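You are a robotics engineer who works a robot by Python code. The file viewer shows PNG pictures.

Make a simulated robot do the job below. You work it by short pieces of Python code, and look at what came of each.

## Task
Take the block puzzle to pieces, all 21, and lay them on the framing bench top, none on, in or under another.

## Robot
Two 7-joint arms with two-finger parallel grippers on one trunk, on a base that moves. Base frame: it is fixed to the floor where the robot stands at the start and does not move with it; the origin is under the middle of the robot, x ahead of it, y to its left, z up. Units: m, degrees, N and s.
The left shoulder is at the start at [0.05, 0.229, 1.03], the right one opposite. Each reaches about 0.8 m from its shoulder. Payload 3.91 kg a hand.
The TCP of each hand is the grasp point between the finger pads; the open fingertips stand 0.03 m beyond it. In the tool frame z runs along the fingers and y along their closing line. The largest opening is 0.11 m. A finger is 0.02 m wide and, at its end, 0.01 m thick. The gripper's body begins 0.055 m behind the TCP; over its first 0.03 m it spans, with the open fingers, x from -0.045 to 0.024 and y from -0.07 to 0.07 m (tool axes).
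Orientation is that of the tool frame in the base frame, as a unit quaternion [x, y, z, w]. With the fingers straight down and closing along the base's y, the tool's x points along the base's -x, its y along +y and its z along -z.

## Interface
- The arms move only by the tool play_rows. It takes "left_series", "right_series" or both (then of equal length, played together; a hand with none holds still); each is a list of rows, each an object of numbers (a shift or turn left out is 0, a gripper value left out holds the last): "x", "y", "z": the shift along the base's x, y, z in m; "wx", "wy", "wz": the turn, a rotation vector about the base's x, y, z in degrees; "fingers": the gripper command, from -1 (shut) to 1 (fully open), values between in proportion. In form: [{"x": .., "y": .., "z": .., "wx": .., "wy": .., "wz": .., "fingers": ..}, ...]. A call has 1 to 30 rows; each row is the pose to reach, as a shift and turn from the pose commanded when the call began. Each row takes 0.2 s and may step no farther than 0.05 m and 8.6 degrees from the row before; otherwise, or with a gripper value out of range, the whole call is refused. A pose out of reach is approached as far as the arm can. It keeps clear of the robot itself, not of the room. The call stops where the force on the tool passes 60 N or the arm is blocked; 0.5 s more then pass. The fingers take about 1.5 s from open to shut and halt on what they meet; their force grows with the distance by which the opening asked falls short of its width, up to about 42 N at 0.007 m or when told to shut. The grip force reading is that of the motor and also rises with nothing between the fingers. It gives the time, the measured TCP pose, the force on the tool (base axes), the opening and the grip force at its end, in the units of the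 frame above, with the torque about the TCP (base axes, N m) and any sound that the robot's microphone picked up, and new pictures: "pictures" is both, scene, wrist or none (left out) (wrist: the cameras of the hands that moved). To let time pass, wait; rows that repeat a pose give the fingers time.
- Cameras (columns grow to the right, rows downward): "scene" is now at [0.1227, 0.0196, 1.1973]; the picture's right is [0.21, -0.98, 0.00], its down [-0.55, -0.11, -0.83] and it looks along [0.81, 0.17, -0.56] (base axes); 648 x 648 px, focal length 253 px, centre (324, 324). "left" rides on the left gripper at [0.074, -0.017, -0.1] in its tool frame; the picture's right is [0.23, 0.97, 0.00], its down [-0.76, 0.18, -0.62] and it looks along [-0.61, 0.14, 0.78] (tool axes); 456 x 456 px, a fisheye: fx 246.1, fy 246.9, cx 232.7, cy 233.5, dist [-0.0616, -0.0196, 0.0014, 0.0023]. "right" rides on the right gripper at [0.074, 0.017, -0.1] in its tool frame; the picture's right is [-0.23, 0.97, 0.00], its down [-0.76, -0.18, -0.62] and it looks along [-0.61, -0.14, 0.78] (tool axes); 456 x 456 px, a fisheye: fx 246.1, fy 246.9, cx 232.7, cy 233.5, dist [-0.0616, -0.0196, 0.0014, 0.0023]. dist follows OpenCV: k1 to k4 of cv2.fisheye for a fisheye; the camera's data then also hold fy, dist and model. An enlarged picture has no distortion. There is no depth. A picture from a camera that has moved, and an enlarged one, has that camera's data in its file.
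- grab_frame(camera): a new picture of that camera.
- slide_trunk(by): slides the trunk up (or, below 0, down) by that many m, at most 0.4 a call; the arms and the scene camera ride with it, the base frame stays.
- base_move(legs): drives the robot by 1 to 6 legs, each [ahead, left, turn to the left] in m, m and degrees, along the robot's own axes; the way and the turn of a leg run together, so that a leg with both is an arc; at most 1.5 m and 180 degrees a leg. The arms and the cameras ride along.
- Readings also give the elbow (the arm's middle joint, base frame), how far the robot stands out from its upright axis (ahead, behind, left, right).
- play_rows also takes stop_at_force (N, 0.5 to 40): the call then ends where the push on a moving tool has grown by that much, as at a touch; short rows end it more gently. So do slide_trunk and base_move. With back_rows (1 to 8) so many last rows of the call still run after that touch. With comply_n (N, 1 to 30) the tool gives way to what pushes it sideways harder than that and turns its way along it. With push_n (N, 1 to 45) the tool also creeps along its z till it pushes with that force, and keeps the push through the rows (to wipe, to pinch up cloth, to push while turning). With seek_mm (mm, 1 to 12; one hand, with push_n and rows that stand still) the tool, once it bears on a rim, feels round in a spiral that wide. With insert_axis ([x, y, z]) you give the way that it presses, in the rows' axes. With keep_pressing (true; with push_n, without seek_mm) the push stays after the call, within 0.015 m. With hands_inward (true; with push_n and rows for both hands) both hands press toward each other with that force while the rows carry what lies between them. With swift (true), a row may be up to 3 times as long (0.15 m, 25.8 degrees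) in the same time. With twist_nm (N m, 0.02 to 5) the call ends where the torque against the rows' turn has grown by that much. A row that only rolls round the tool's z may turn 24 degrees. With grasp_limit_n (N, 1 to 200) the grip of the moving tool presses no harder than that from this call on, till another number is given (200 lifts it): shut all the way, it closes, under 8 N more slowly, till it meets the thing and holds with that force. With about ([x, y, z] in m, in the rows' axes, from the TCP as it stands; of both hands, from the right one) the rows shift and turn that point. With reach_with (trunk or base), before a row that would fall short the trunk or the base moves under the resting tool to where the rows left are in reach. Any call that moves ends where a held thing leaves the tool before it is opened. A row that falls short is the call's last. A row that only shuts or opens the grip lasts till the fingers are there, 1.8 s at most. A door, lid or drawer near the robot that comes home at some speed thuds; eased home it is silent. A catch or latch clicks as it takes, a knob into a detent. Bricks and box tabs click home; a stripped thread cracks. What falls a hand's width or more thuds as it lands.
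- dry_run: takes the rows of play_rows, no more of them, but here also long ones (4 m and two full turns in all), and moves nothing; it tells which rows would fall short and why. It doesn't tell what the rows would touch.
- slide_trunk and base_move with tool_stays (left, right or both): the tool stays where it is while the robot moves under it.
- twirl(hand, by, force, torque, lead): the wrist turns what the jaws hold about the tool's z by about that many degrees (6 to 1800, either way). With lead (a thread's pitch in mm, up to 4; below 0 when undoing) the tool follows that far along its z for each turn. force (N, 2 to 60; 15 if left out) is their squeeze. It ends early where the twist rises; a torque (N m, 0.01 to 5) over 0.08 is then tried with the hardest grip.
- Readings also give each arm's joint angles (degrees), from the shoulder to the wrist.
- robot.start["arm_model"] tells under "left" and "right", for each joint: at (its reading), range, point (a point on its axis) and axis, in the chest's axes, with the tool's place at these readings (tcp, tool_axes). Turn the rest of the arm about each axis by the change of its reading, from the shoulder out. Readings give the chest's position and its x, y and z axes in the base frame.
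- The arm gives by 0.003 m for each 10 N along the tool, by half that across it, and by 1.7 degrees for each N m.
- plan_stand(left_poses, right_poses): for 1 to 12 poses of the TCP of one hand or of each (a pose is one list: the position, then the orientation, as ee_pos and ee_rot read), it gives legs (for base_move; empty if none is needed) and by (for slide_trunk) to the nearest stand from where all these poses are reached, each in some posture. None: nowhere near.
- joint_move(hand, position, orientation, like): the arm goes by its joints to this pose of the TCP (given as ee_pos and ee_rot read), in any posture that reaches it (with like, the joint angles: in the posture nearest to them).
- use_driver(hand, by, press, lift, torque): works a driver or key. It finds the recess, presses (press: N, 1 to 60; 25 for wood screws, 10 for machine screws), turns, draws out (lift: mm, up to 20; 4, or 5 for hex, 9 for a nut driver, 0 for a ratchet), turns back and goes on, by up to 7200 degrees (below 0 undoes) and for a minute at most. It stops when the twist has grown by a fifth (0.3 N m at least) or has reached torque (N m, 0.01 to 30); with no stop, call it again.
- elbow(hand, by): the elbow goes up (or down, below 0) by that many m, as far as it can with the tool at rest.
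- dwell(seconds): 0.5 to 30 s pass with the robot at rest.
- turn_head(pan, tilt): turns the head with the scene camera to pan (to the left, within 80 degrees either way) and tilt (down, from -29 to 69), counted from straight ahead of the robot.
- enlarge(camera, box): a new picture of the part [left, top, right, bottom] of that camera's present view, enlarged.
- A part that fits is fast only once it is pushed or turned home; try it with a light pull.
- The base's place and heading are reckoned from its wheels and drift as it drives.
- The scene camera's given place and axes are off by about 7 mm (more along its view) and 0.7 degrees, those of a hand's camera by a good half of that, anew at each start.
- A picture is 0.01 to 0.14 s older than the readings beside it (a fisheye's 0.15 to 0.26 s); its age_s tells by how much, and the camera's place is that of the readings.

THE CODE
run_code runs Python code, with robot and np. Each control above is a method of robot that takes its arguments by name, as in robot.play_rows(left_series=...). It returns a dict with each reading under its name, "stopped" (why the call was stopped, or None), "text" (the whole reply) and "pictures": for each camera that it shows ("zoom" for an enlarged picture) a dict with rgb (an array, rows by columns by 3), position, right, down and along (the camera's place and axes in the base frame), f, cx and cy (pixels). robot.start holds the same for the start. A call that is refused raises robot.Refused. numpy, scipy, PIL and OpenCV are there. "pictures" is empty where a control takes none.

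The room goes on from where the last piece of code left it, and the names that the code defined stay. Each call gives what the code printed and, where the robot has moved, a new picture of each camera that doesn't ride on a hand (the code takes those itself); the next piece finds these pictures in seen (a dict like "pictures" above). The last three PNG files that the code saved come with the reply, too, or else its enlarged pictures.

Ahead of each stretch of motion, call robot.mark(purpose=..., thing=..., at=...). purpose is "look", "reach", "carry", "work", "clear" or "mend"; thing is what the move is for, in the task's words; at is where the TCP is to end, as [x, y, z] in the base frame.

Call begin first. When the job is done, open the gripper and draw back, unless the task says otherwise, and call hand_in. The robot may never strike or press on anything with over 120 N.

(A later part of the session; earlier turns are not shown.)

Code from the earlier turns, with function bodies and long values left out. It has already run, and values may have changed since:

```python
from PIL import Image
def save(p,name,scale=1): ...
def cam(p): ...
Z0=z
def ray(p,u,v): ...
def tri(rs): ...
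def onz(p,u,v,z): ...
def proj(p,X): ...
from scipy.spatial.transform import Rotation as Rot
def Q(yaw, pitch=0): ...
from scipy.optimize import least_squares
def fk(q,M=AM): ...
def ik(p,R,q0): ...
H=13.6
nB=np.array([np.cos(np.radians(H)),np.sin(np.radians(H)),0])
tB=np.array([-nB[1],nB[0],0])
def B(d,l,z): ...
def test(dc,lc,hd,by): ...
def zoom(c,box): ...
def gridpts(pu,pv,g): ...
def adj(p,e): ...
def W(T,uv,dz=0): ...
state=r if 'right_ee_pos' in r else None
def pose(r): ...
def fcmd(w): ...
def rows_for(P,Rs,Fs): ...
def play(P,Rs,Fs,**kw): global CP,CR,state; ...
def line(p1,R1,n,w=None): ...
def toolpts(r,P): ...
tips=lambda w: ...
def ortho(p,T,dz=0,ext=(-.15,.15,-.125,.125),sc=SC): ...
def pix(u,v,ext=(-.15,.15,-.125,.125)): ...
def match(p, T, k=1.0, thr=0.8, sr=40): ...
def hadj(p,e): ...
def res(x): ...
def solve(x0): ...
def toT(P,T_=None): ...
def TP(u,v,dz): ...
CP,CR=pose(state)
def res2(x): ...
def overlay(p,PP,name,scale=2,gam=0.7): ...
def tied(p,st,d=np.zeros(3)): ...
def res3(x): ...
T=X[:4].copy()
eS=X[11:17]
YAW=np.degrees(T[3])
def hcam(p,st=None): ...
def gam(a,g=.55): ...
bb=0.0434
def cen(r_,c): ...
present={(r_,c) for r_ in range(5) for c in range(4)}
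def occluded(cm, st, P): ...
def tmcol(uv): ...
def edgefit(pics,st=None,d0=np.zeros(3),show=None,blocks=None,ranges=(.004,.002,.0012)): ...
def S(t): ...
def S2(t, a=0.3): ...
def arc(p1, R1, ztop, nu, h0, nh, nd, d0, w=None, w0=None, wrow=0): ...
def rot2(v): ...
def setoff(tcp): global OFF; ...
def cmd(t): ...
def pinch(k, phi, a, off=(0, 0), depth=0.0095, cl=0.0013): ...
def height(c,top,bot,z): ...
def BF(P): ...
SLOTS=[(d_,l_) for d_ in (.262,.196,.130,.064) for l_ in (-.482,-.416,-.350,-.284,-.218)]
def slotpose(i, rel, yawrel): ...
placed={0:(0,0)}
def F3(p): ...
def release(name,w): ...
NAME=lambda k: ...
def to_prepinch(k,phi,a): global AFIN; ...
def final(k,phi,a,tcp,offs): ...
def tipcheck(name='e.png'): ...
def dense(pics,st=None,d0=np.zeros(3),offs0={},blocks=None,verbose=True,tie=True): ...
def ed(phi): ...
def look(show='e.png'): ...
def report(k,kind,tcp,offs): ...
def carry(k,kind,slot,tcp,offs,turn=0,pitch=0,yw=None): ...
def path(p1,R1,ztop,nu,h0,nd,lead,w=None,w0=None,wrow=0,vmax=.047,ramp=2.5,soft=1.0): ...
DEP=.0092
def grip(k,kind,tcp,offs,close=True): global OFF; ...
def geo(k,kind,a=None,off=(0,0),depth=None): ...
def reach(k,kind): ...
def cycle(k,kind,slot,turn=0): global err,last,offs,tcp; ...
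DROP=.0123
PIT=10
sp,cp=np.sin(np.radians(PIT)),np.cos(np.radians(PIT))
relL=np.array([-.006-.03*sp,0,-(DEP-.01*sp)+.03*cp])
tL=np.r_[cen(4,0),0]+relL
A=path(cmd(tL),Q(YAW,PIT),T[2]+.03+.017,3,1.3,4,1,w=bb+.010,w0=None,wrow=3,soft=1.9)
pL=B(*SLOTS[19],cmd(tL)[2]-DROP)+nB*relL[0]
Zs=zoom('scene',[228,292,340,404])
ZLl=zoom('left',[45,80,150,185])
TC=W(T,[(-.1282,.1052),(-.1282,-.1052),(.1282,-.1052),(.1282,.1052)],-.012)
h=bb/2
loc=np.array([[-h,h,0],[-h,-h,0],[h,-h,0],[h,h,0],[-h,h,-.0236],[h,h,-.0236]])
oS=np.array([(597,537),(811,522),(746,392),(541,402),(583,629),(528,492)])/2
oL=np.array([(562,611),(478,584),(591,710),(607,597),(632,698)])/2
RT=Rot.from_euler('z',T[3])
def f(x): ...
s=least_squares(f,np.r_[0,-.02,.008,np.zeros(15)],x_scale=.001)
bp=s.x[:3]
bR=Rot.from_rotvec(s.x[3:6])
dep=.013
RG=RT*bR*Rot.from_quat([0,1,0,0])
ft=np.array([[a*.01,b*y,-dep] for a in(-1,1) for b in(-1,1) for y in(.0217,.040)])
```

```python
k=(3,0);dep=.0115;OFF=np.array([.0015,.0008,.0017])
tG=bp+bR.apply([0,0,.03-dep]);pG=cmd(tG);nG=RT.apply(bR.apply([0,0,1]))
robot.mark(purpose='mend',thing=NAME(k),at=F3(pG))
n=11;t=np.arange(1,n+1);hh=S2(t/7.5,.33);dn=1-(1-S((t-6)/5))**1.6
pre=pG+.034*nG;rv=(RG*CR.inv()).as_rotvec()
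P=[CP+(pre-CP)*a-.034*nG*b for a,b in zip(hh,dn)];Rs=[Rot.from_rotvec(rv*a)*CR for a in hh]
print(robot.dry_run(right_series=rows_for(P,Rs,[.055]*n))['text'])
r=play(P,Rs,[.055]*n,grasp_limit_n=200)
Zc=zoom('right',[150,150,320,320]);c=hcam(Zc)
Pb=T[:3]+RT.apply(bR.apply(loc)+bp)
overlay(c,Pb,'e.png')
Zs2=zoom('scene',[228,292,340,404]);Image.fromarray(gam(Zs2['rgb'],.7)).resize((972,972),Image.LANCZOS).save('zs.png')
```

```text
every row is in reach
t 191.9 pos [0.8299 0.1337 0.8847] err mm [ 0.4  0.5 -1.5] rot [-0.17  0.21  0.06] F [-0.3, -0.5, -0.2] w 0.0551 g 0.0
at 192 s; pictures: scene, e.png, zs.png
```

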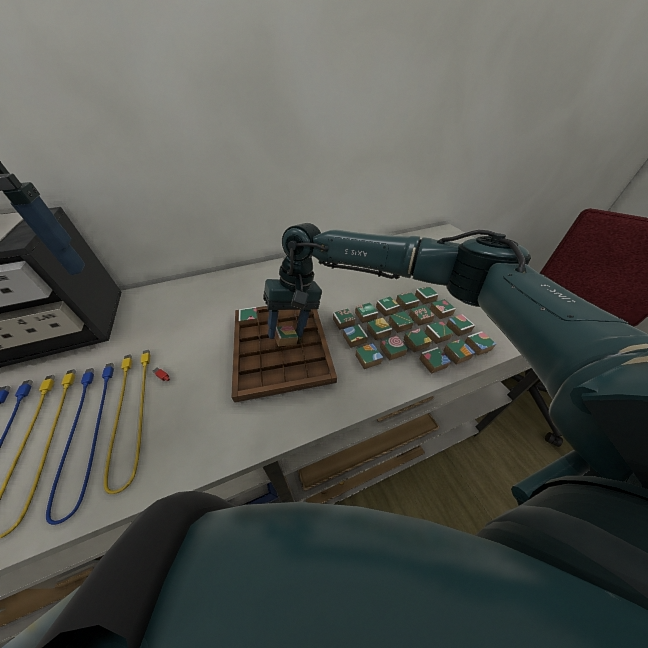

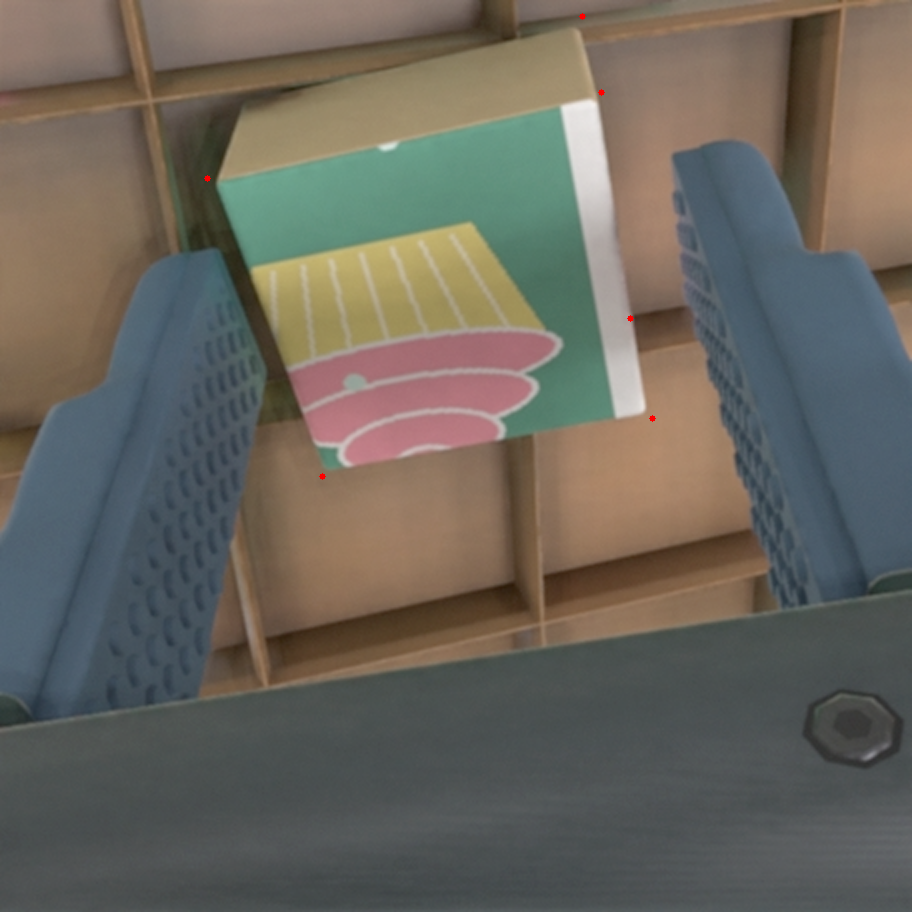

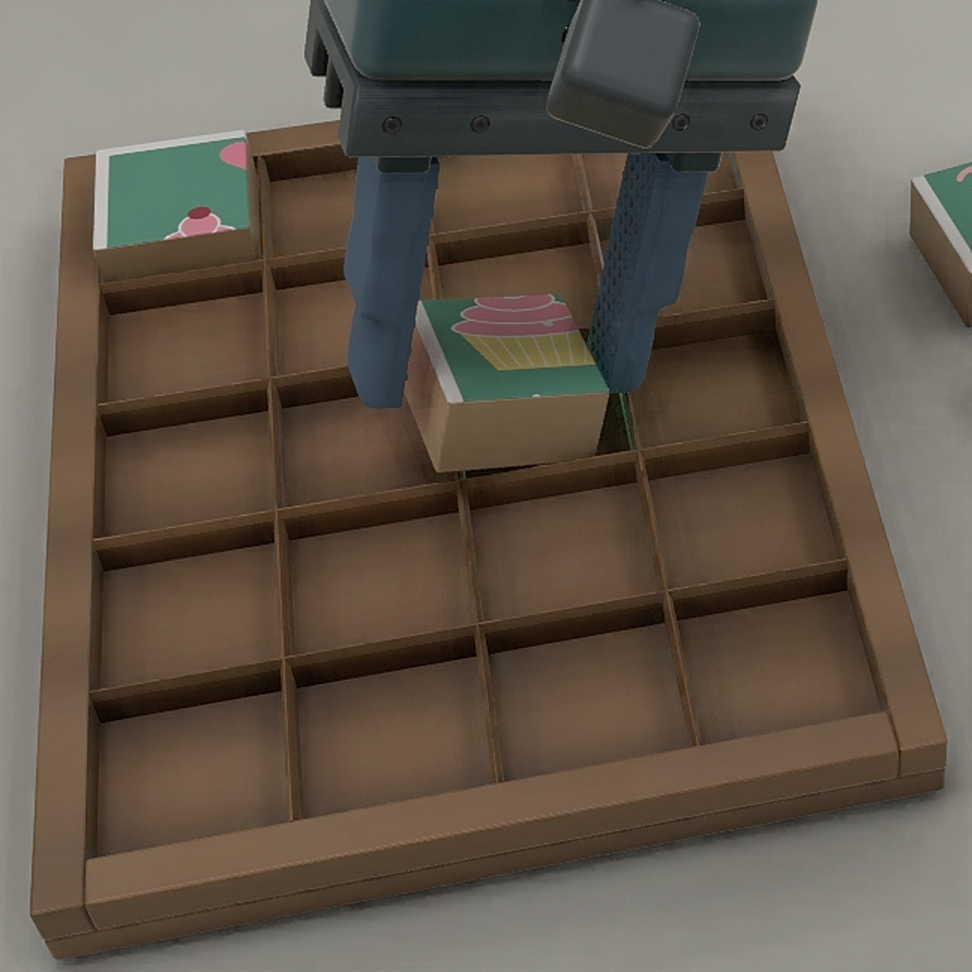

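```python
r=play([CP],[CR],[0.0],grasp_limit_n=25)
Zc=zoom('right',[150,150,320,320]);Image.fromarray(gam(Zc['rgb'],.7)).resize((912,912),Image.LANCZOS).save('e.png')
```

```text
t 192.9 pos [0.8299 0.1336 0.8846] err mm [ 0.4  0.4 -1.6] rot [-0.17  0.21  0.06] F [0.3, 0.1, 0.4] w 0.043 g 24.7
at 193 s; pictures: scene, e.png
```

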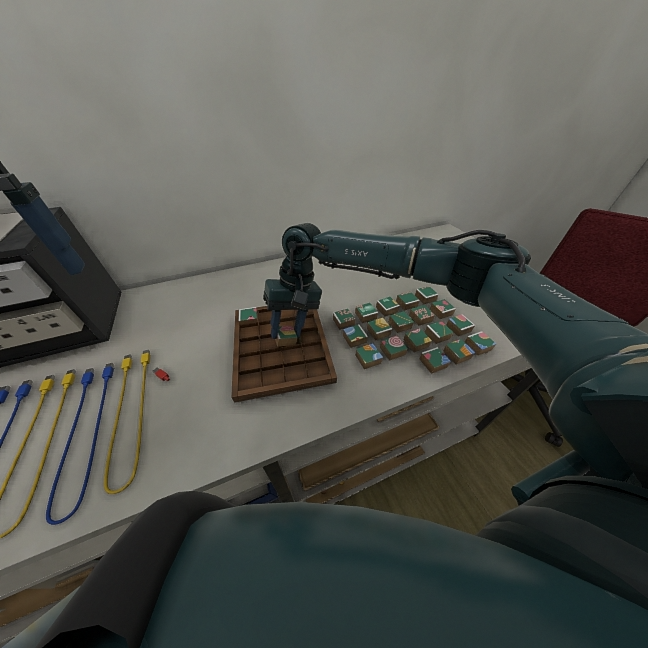

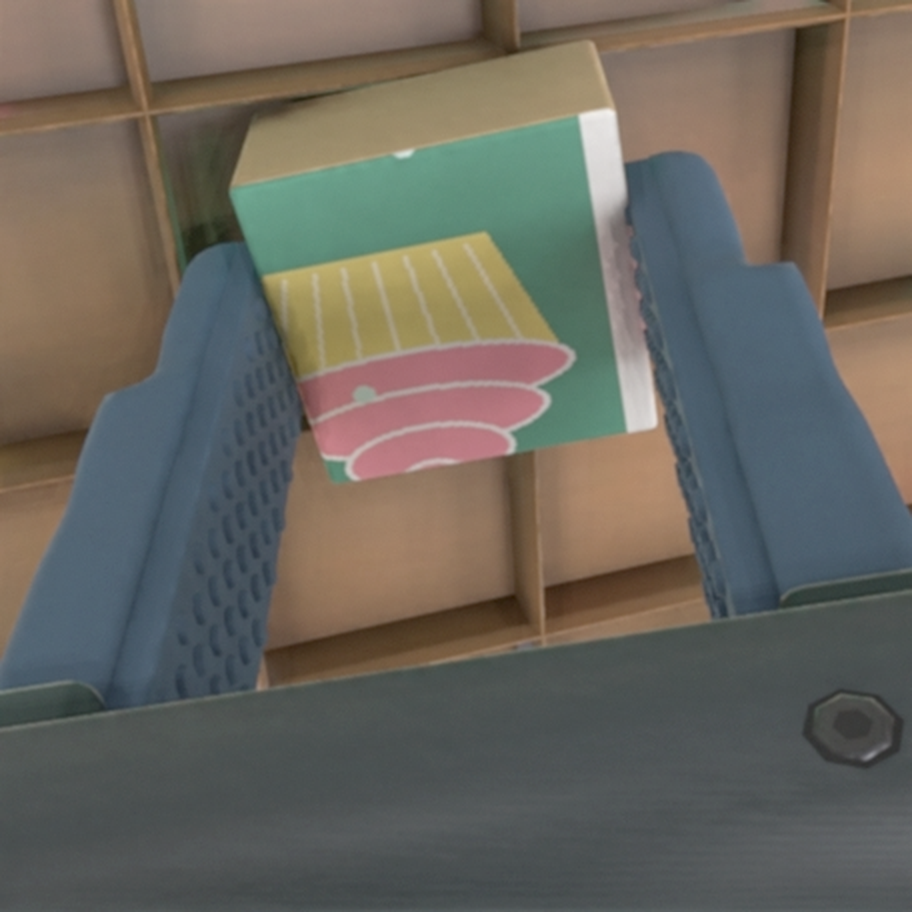

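```python
p1=B(*SLOTS[18],.8637)
robot.mark(purpose='carry',thing=NAME(k),at=F3(p1))
A=path(p1+[0,0,.003],Q(H),CP[2]+.036,4,2.2,5,2,vmax=.04)
print(robot.dry_run(right_series=rows_for(*A))['text'])
r=play(*A)
if not r['stopped']:
    c0=CP.copy();r=play([CP-[0,0,z] for z in (.003,.005,.007)],[CR]*3,[None]*3,stop_at_force=2.5);print(c0)
Image.fromarray(gam(zoom('right',[130,130,340,340])['rgb'],.7)).resize((684,684),Image.LANCZOS).save('p.png')
```

```text
every row is in reach
t 196.4 pos [ 0.7084 -0.1204  0.8667] err mm [0.1 0.4 0. ] rot [-0.03  0.23 -0.05] F [-0.3, -1.2, 0.1] w 0.043 g 24.5
STOPPED stopped in row 3 (right hand): the force on the tool changed by as much as was asked; the commanded pose now lies on the row's line, as far along as the tool got
t 197.4 pos [ 0.7093 -0.1206  0.8649] err mm [1.  0.2 5.2] rot [-0.03  0.23 -0.05] F [0.1, 0.6, 1.1] w 0.043 g 24.3
[ 0.7083 -0.1208  0.8667]
at 197 s; pictures: scene, p.png
```

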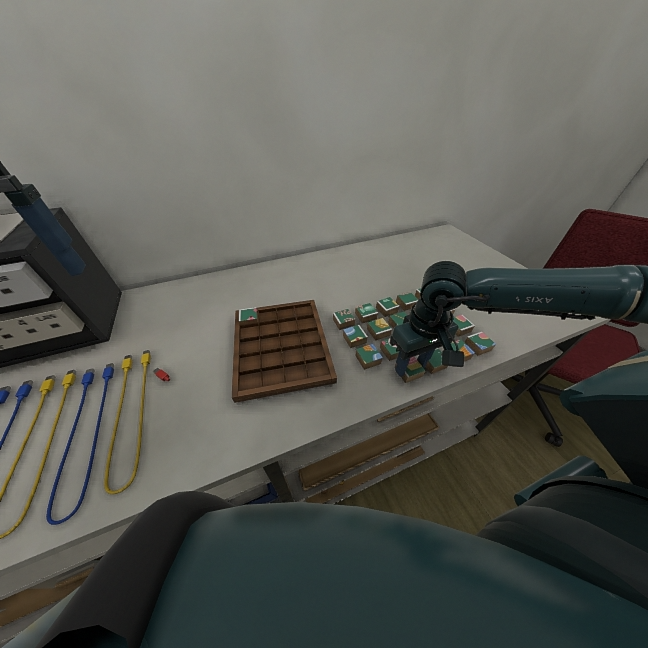

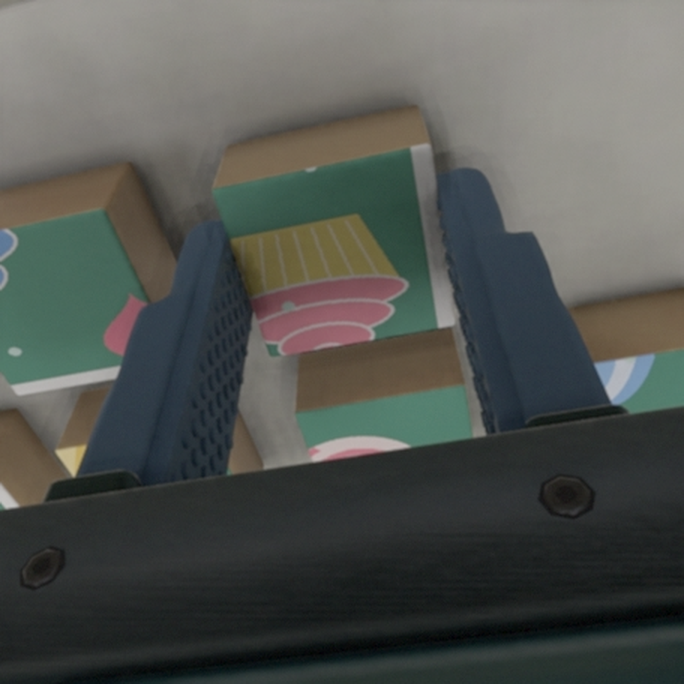

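```python
CP=np.array([.7083,-.1208,.8642]);CR=Q(H)
release(NAME((3,0)),.051)
k=(4,0);print(present)
relL=np.array([-.004-.03*sp,0,-(.0094-.01*sp)+.03*cp]);tL=np.r_[cen(*k),0]+relL
robot.mark(purpose='reach',thing=NAME(k),at=F3(cmd(tL)))
A=path(cmd(tL),Q(YAW,PIT),T[2]+.03+.017,3,1.3,4,1,w=bb+.010,w0=None,wrow=3,soft=1.9)
t=robot.dry_run(right_series=rows_for(*A))['text'];print(t)
if 'every row' in t:
    r=play(*A,grasp_limit_n=200)
    tcp,d,offs=look();print('wanted',tL*1000)
```

```text
t 197.9 pos [ 0.7094 -0.1206  0.8648] err mm [1.1 0.2 0.6] rot [-0.03  0.23 -0.05] F [0.6, -0.3, -1.2] w 0.0512 g 0.2
{(4, 0)}
every row is in reach
t 201.3 pos [0.906  0.232  0.8777] err mm [-0.8 -0.3 -0.1] rot [ 0.01  0.24 -0.18] F [-0.3, 0.9, 0.3] w 0.0532 g 0.1
n 53 tray seen at mm [-0.13  0.19  0.07] rot -0.12 grow -0.03 med res 0.12 TCP in tray [86.4 71.4 23.4]
{(4, 0): (53, [-0.0, -0.0])}
dense: tray at [ 0.63 -0.37 -0.69] sd [0.42 0.4  0.14] TCP [85.6 72.  24.2] rms 15.0 {(4, 0): [-0.0, 0.0, -0.1]}
wanted [85.5906 71.1    21.8807]
at 201 s; pictures: scene, e.png
```

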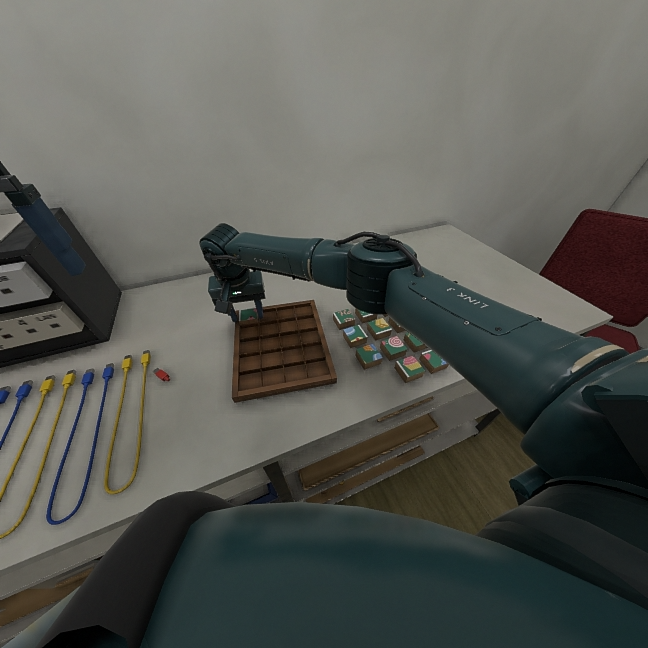

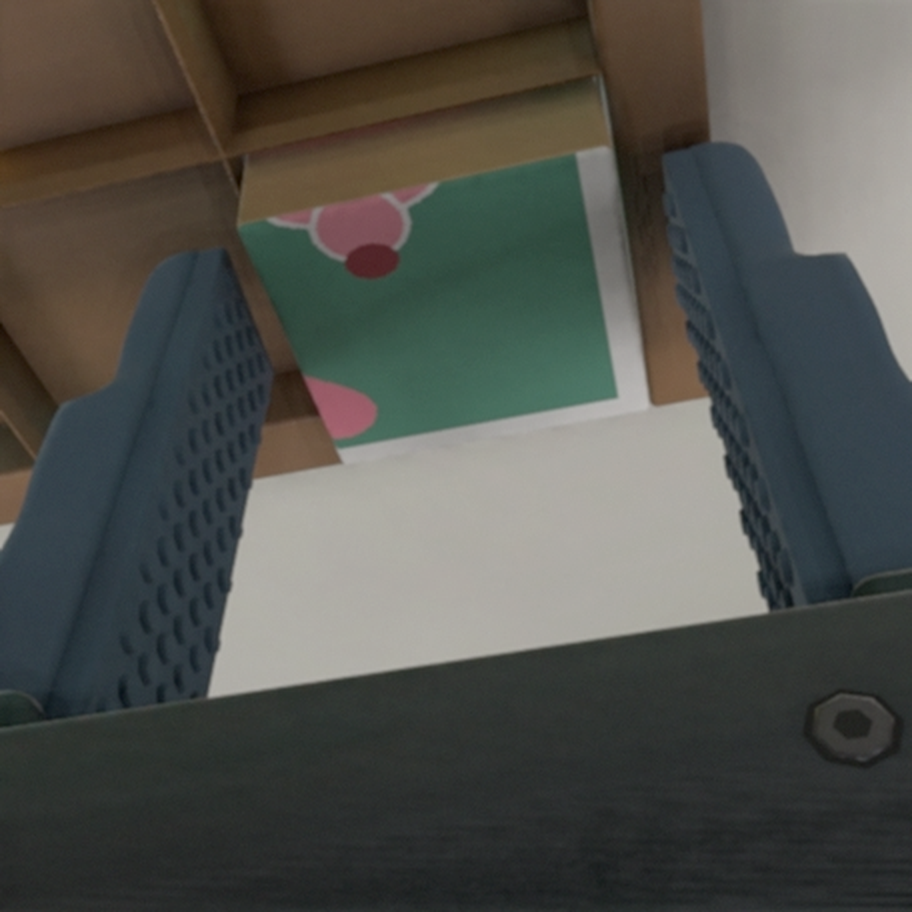

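```python
p=CP+rot2(np.array([0,-.0005,-.0009]))
play([p,p],[CR]*2,[None,0.0],grasp_limit_n=25)
tcp,d,offs=look()
if abs(state['right_width']-.043)<.001 and tcp[2]<.0235 and np.linalg.norm(state['right_wrist_force'])<4:
    rel=tcp[:2]-cen(*k)-offs[k]
    p1=B(*SLOTS[19],CP[2]-.0118)+nB*rel[0]+tB*rel[1]
    robot.mark(purpose='carry',thing=NAME(k),at=F3(p1))
    A=path(p1,Q(H,PIT),CP[2]+.032,4,2.8,5,1.5,vmax=.038,ramp=3.5,soft=1.4)
    t=robot.dry_run(right_series=rows_for(*A))['text'];print(t)
    if 'every row' in t:
        r=play(*A)
        Image.fromarray(gam(zoom('right',[130,130,340,340])['rgb'],.7)).resize((684,684),Image.LANCZOS).save('p.png')
```

```text
t 202.3 pos [0.9067 0.2315 0.8772] err mm [-0.2 -0.3  0.3] rot [ 0.13  0.25 -0.17] F [0.0, 0.3, -0.5] w 0.0429 g 24.7
n 21 tray seen at mm [ 0.39 -0.06  1.9 ] rot 0.06 grow 0.02 med res 0.05 TCP in tray [86.5 71.2 21.1]
{(4, 0): (21, [-0.0, -0.0])}
dense: tray at [ 1.07 -0.54  1.26] sd [0.41 0.4  0.14] TCP [85.8 71.6 21.7] rms 18.2 {(4, 0): [-0.0, 0.0, -0.3]}
every row is in reach
t 206.6 pos [ 0.6838 -0.0575  0.8665] err mm [-0.1  0.8  1.4] rot [ 0.08  0.18 -0.21] F [-0.1, -0.1, 0.3] w 0.0429 g 24.4
at 207 s; pictures: scene, e.png, p.png
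```

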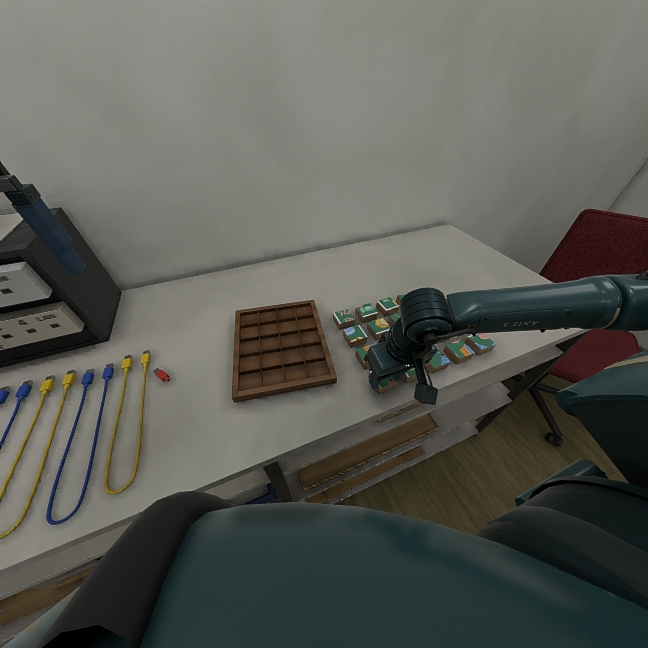

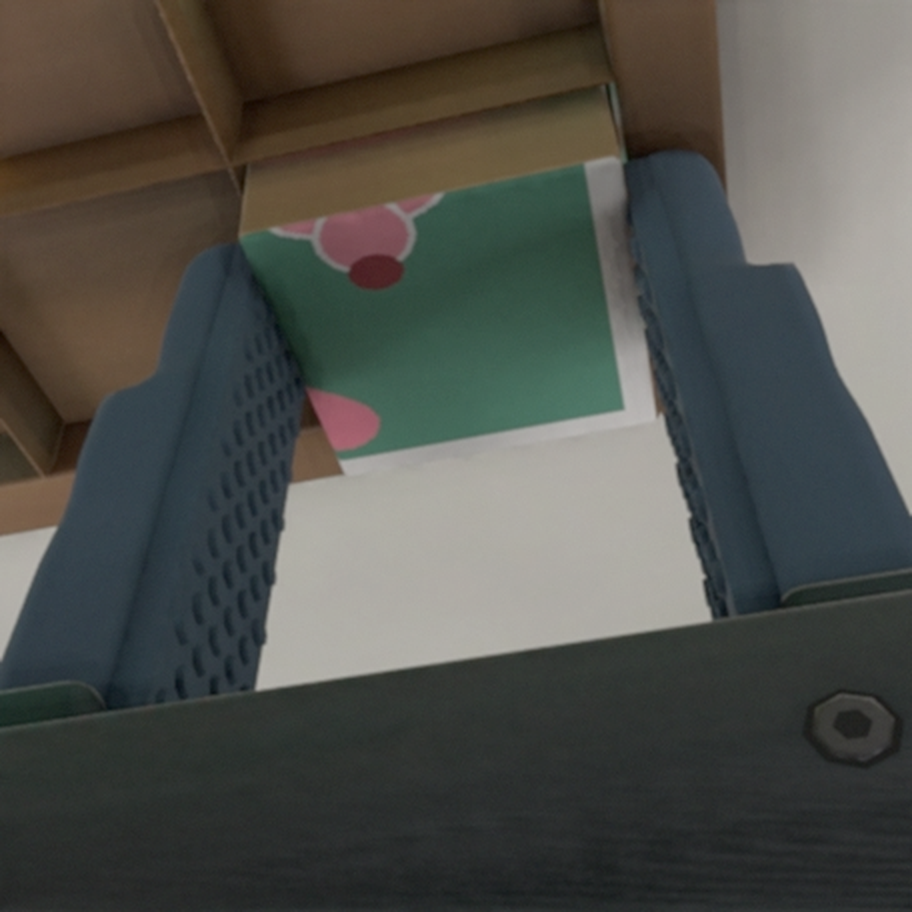

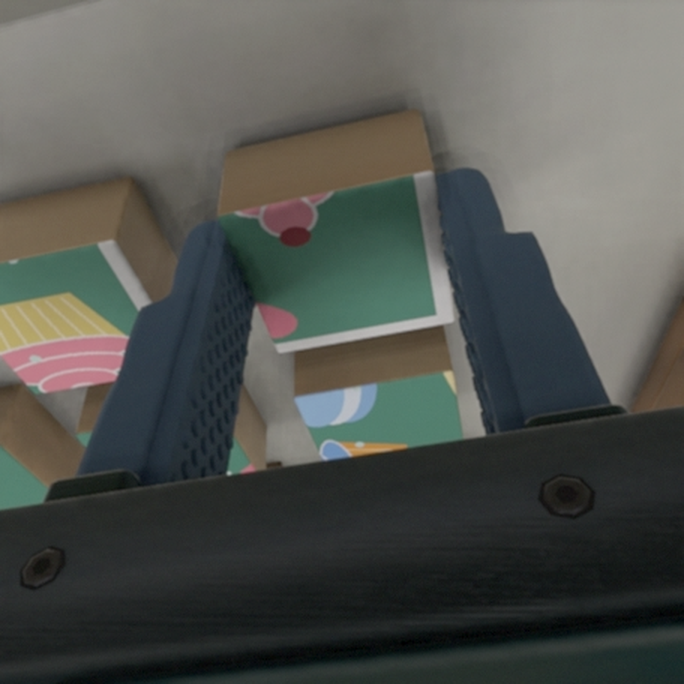

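```python
present.discard(k);placed[19]=k
release(NAME(k),.051)
pE=CP+[0.03,0.03,0.29]
robot.mark(purpose='clear',thing='block puzzle',at=F3(pE))
n=9;t=np.arange(1,n+1);hz=S2(t/n,.28);hh=S((t-2)/7);rv=(Q(H)*CR.inv()).as_rotvec()
P=[CP+(pE-CP)*[b,b,a] for a,b in zip(hz,hh)];Rs=[Rot.from_rotvec(rv*b)*CR for b in hh]
Fs=[None,None,None]+[.11]*6
print(robot.dry_run(right_series=rows_for(P,Rs,Fs))['text'])
r=play(P,Rs,Fs,grasp_limit_n=200)
Zf=zoom('scene',[320,250,510,440]);Image.fromarray(gam(Zf['rgb'],.8)).resize((1296,1296),Image.LANCZOS).save('zs.png')
Rf=robot.grab_frame(camera='right')['pictures']['right'];save(Rf,'right.png',2)
Tb=np.r_[B(.2,-.2,T[2]-.012),np.radians(H)]
O=ortho(hcam(Rf),Tb,ext=(-.23,.22,-.35,.33),sc=2000.);Image.fromarray(O).save('o.png')
```

```text
t 207.1 pos [ 0.6838 -0.0579  0.8664] err mm [-0.1  0.4  1.3] rot [ 0.19  0.2  -0.2 ] F [0.3, 0.7, -0.6] w 0.051 g 0.1
every row is in reach
t 209.4 pos [ 0.7137 -0.029   1.1551] err mm [-0.2 -0.7  0. ] rot [ 0.07  0.35 -0.05] F [0.6, -0.9, -0.3] w 0.1098 g 0.0
at 209 s; pictures: scene, zs.png, right.png, o.png
```

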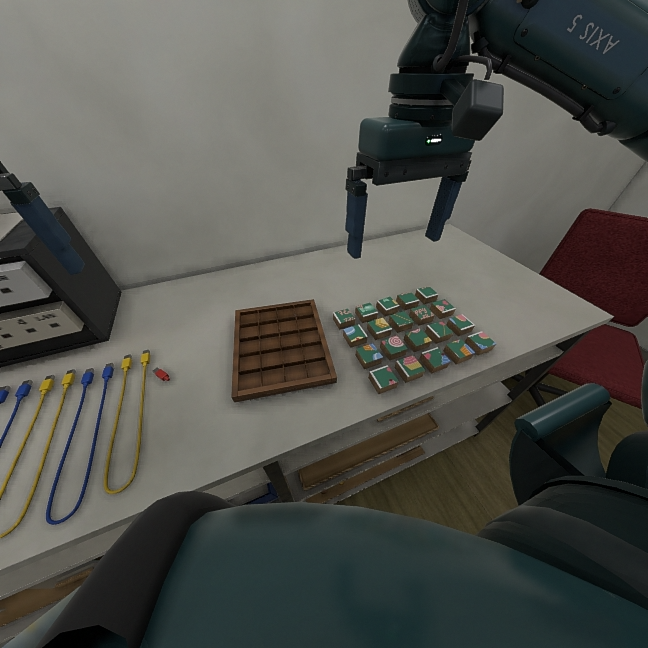

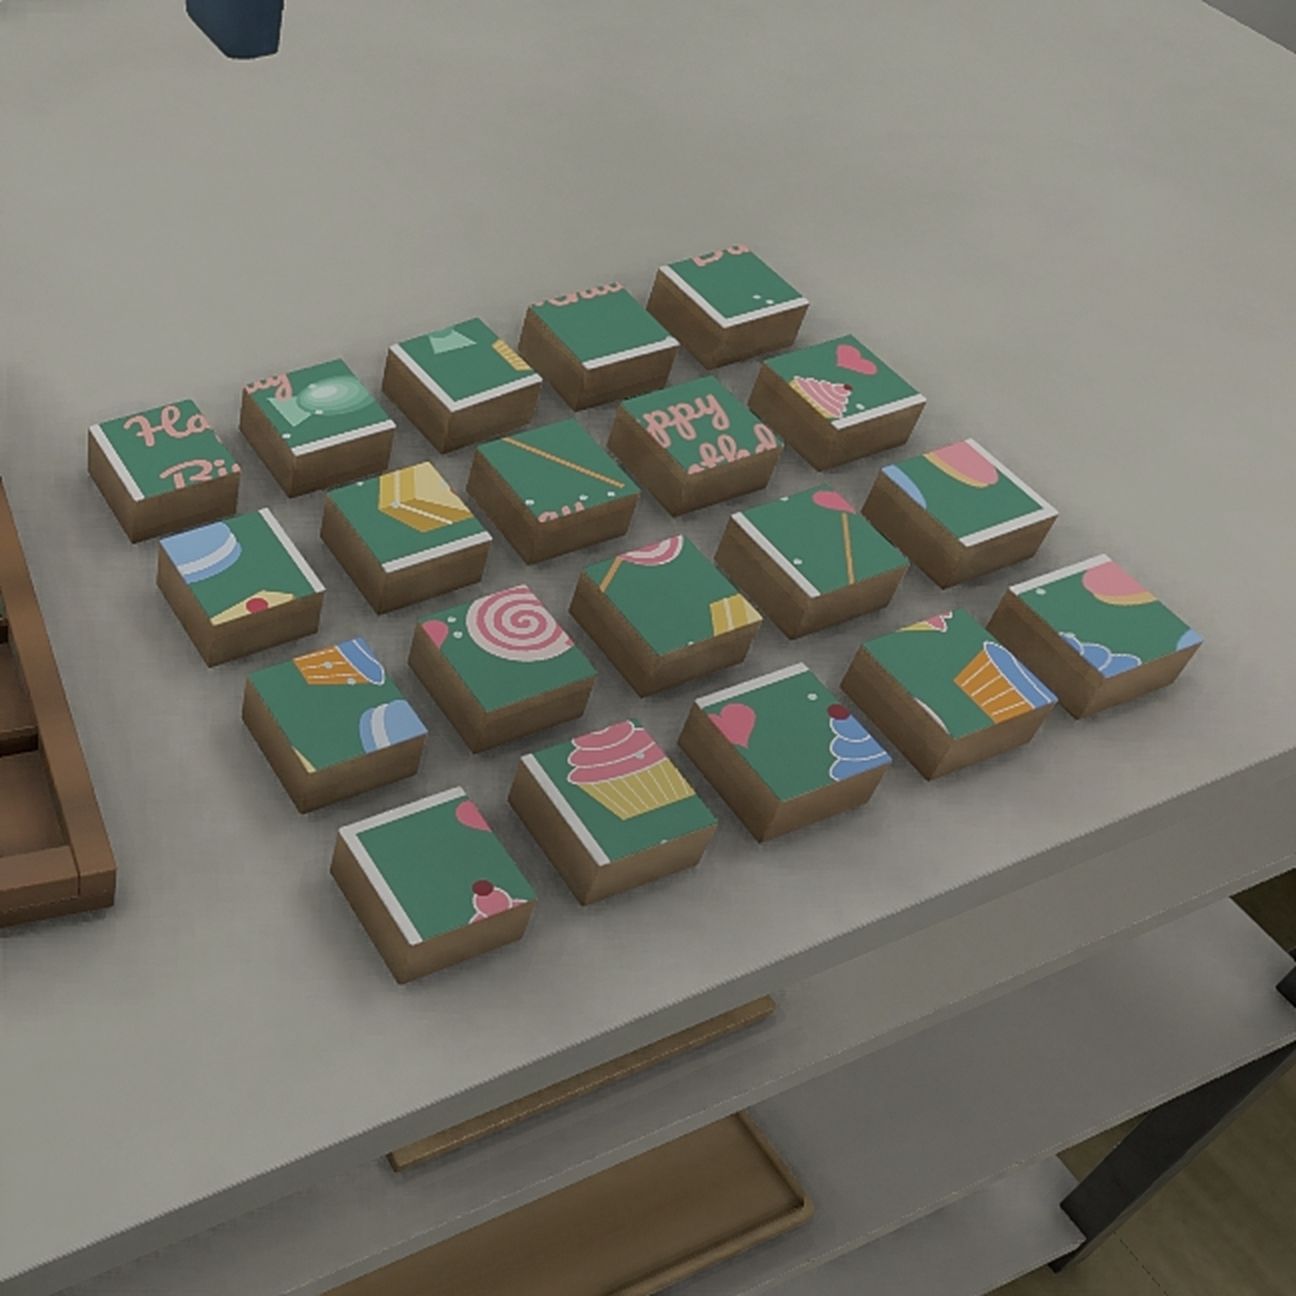

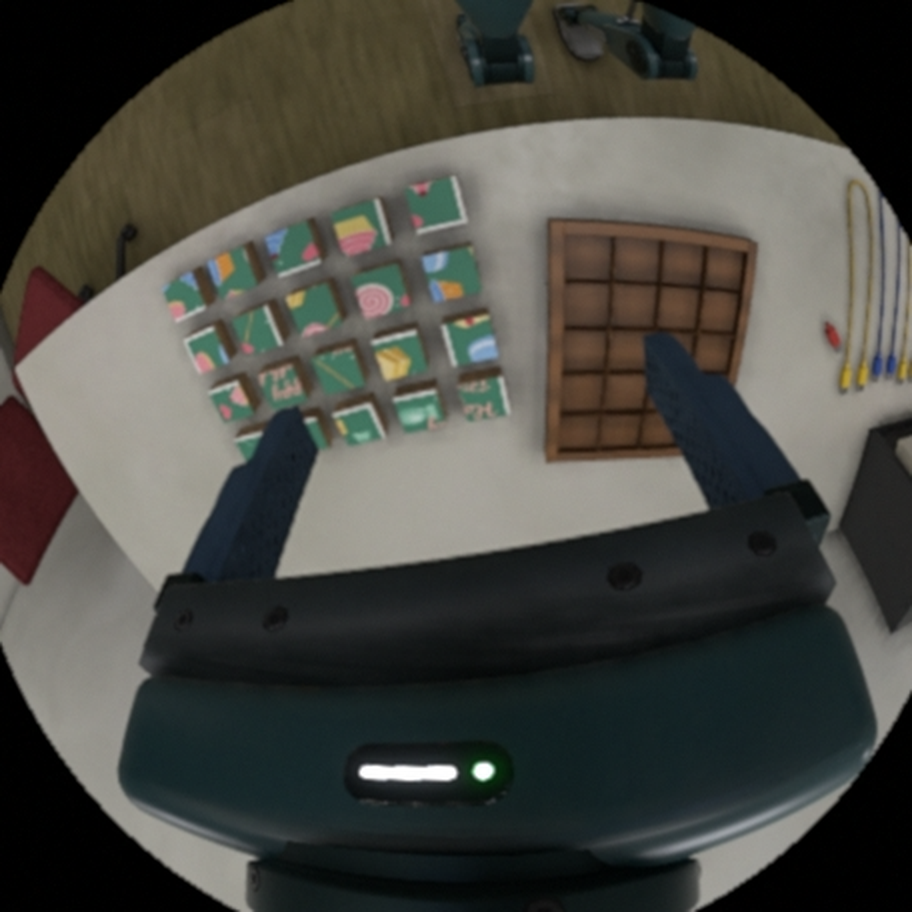

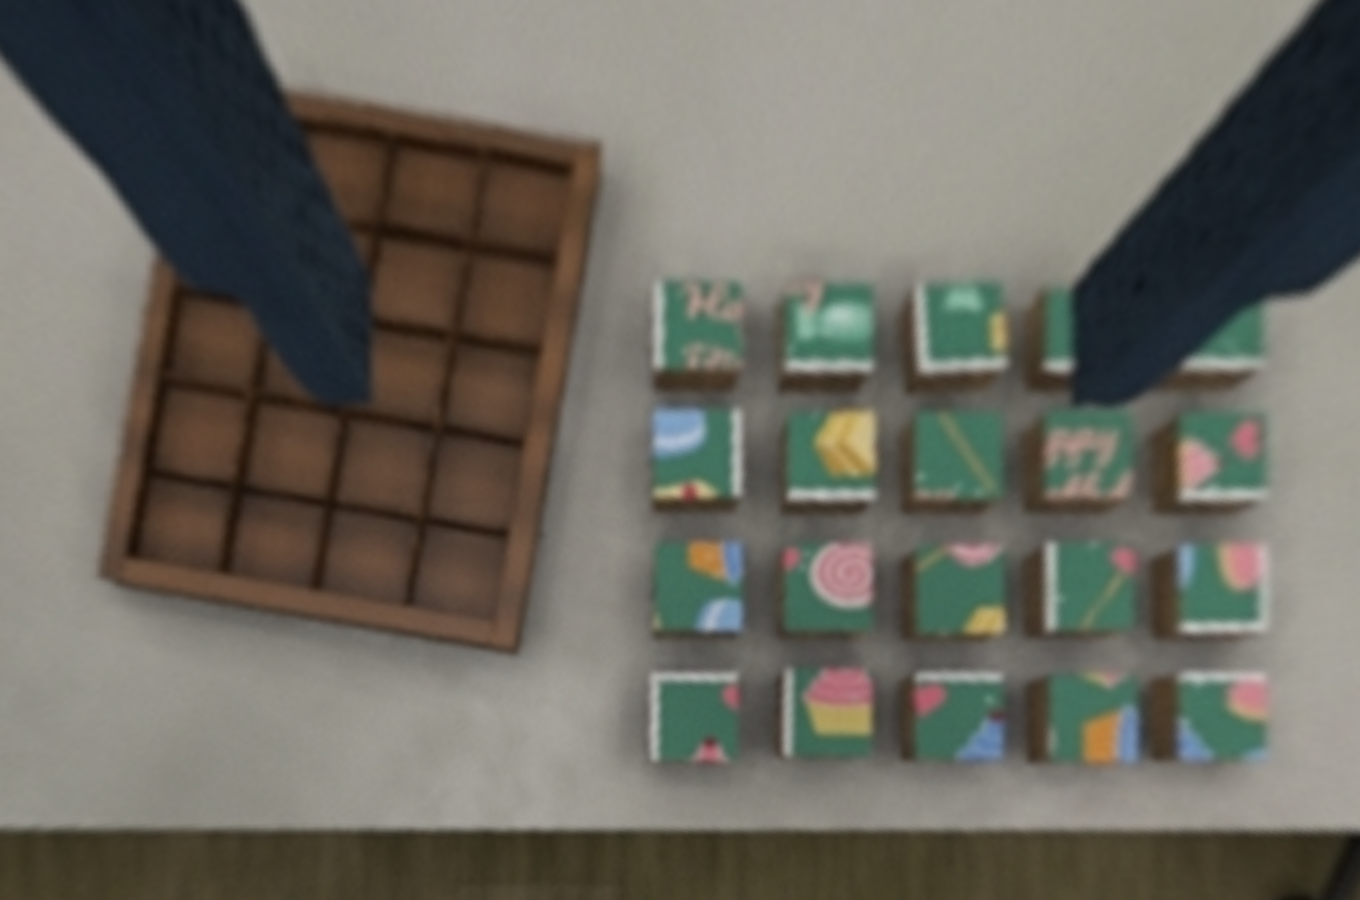

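```python
Zt=zoom('scene',[226,294,344,412]);Image.fromarray(gam(Zt['rgb'],.65)).resize((1296,1296),Image.LANCZOS).save('zs.png')
print(np.round(toT([onz(adj(Zt,eS),*q,T[2]-.012) for q in proj(adj(Zt,eS),TC)])*1000,1))
overlay(adj(Zt,eS),TC,'o.png',1)
Image.fromarray(gam(Z0['rgb'][350:480,50:570],.6)).resize((1560,390),Image.LANCZOS).save('z0.png')
```

```text
[[-128.2  105.2  -12. ]
 [-128.2 -105.2  -12. ]
 [ 128.3 -105.2  -12. ]
 [ 128.3  105.3  -12. ]]
at 209 s; pictures: zs.png, o.png, z0.png
```

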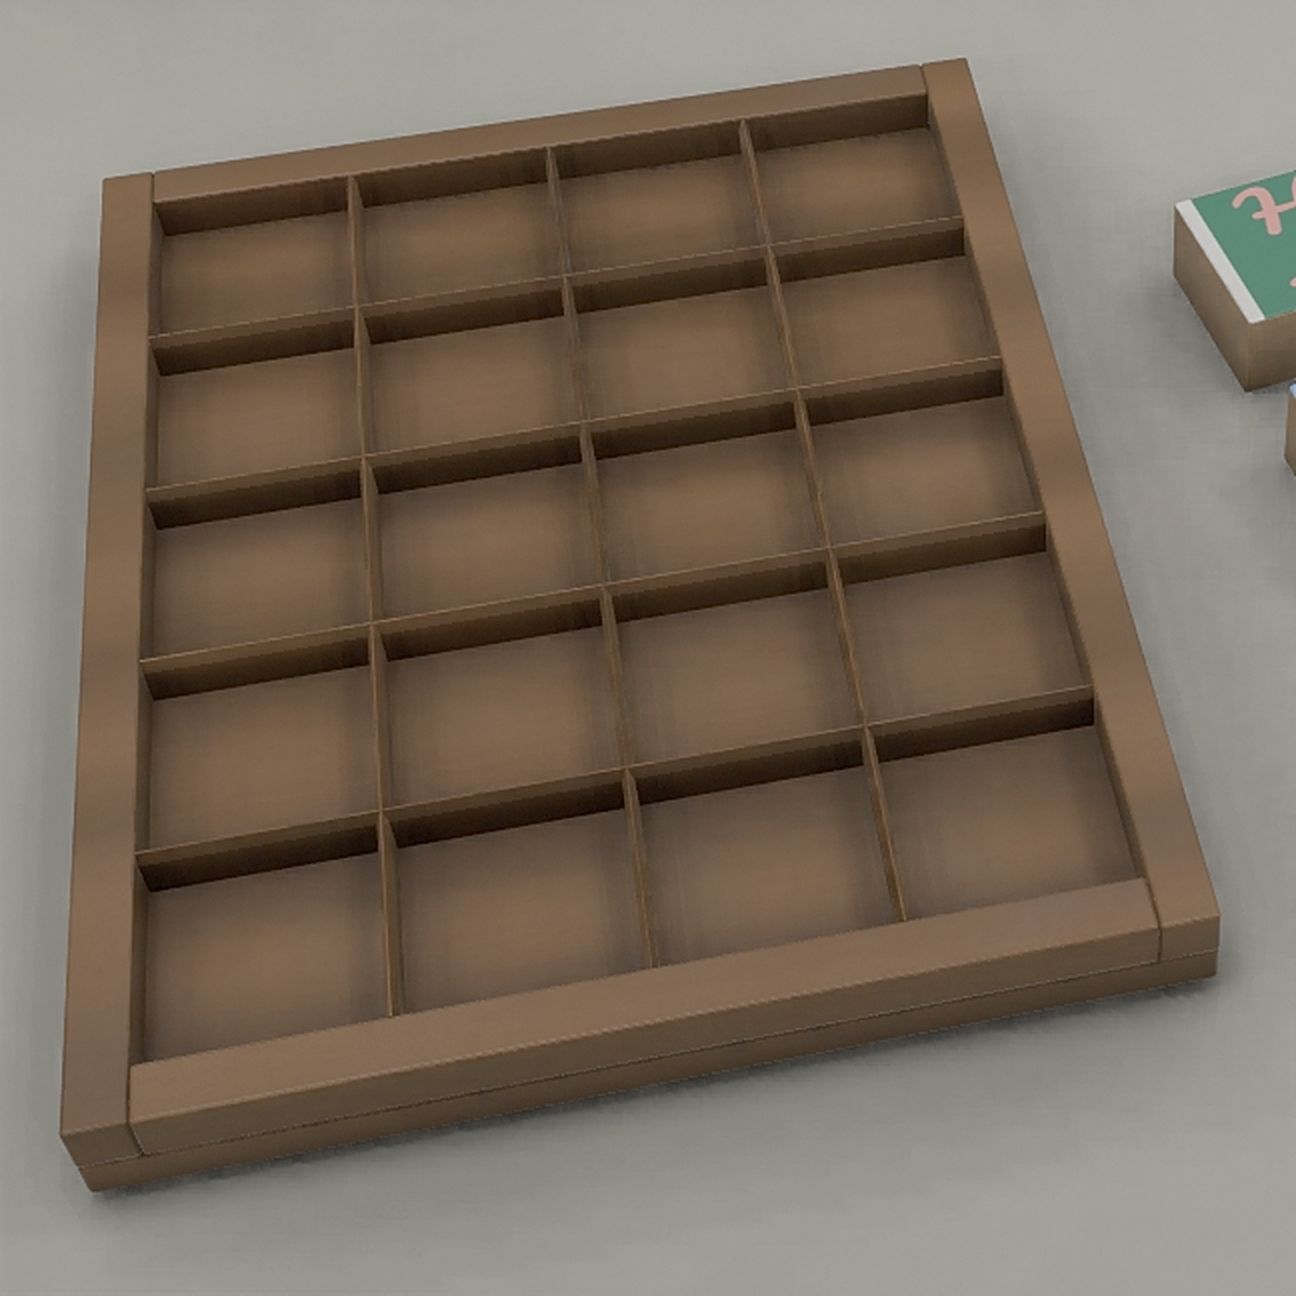

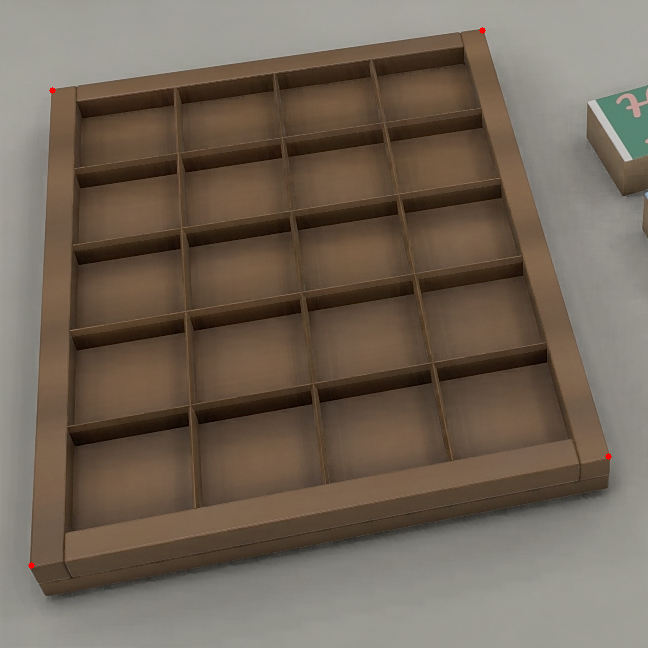

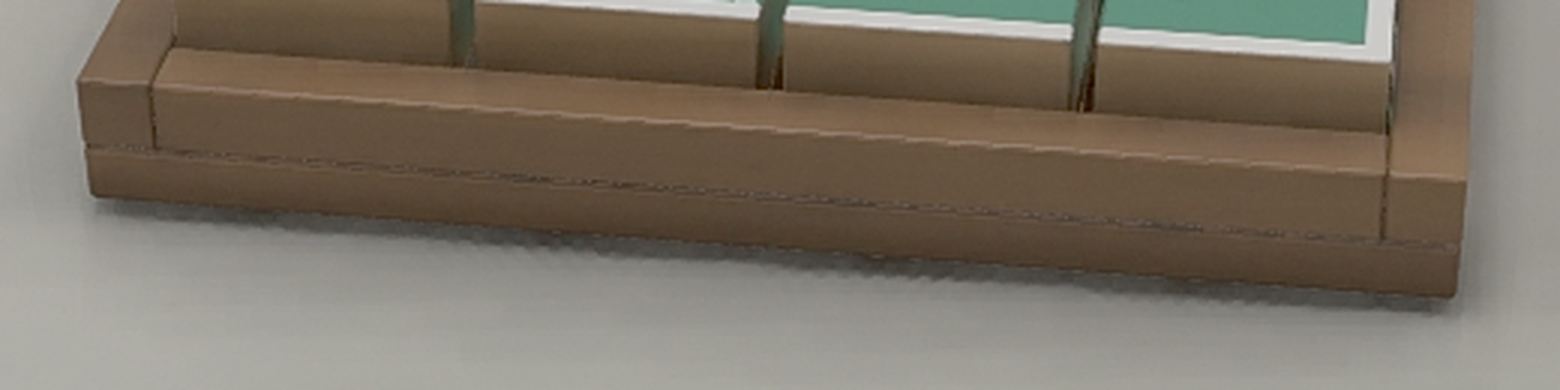

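Request:
hand_in()

```text
Handed in.
```

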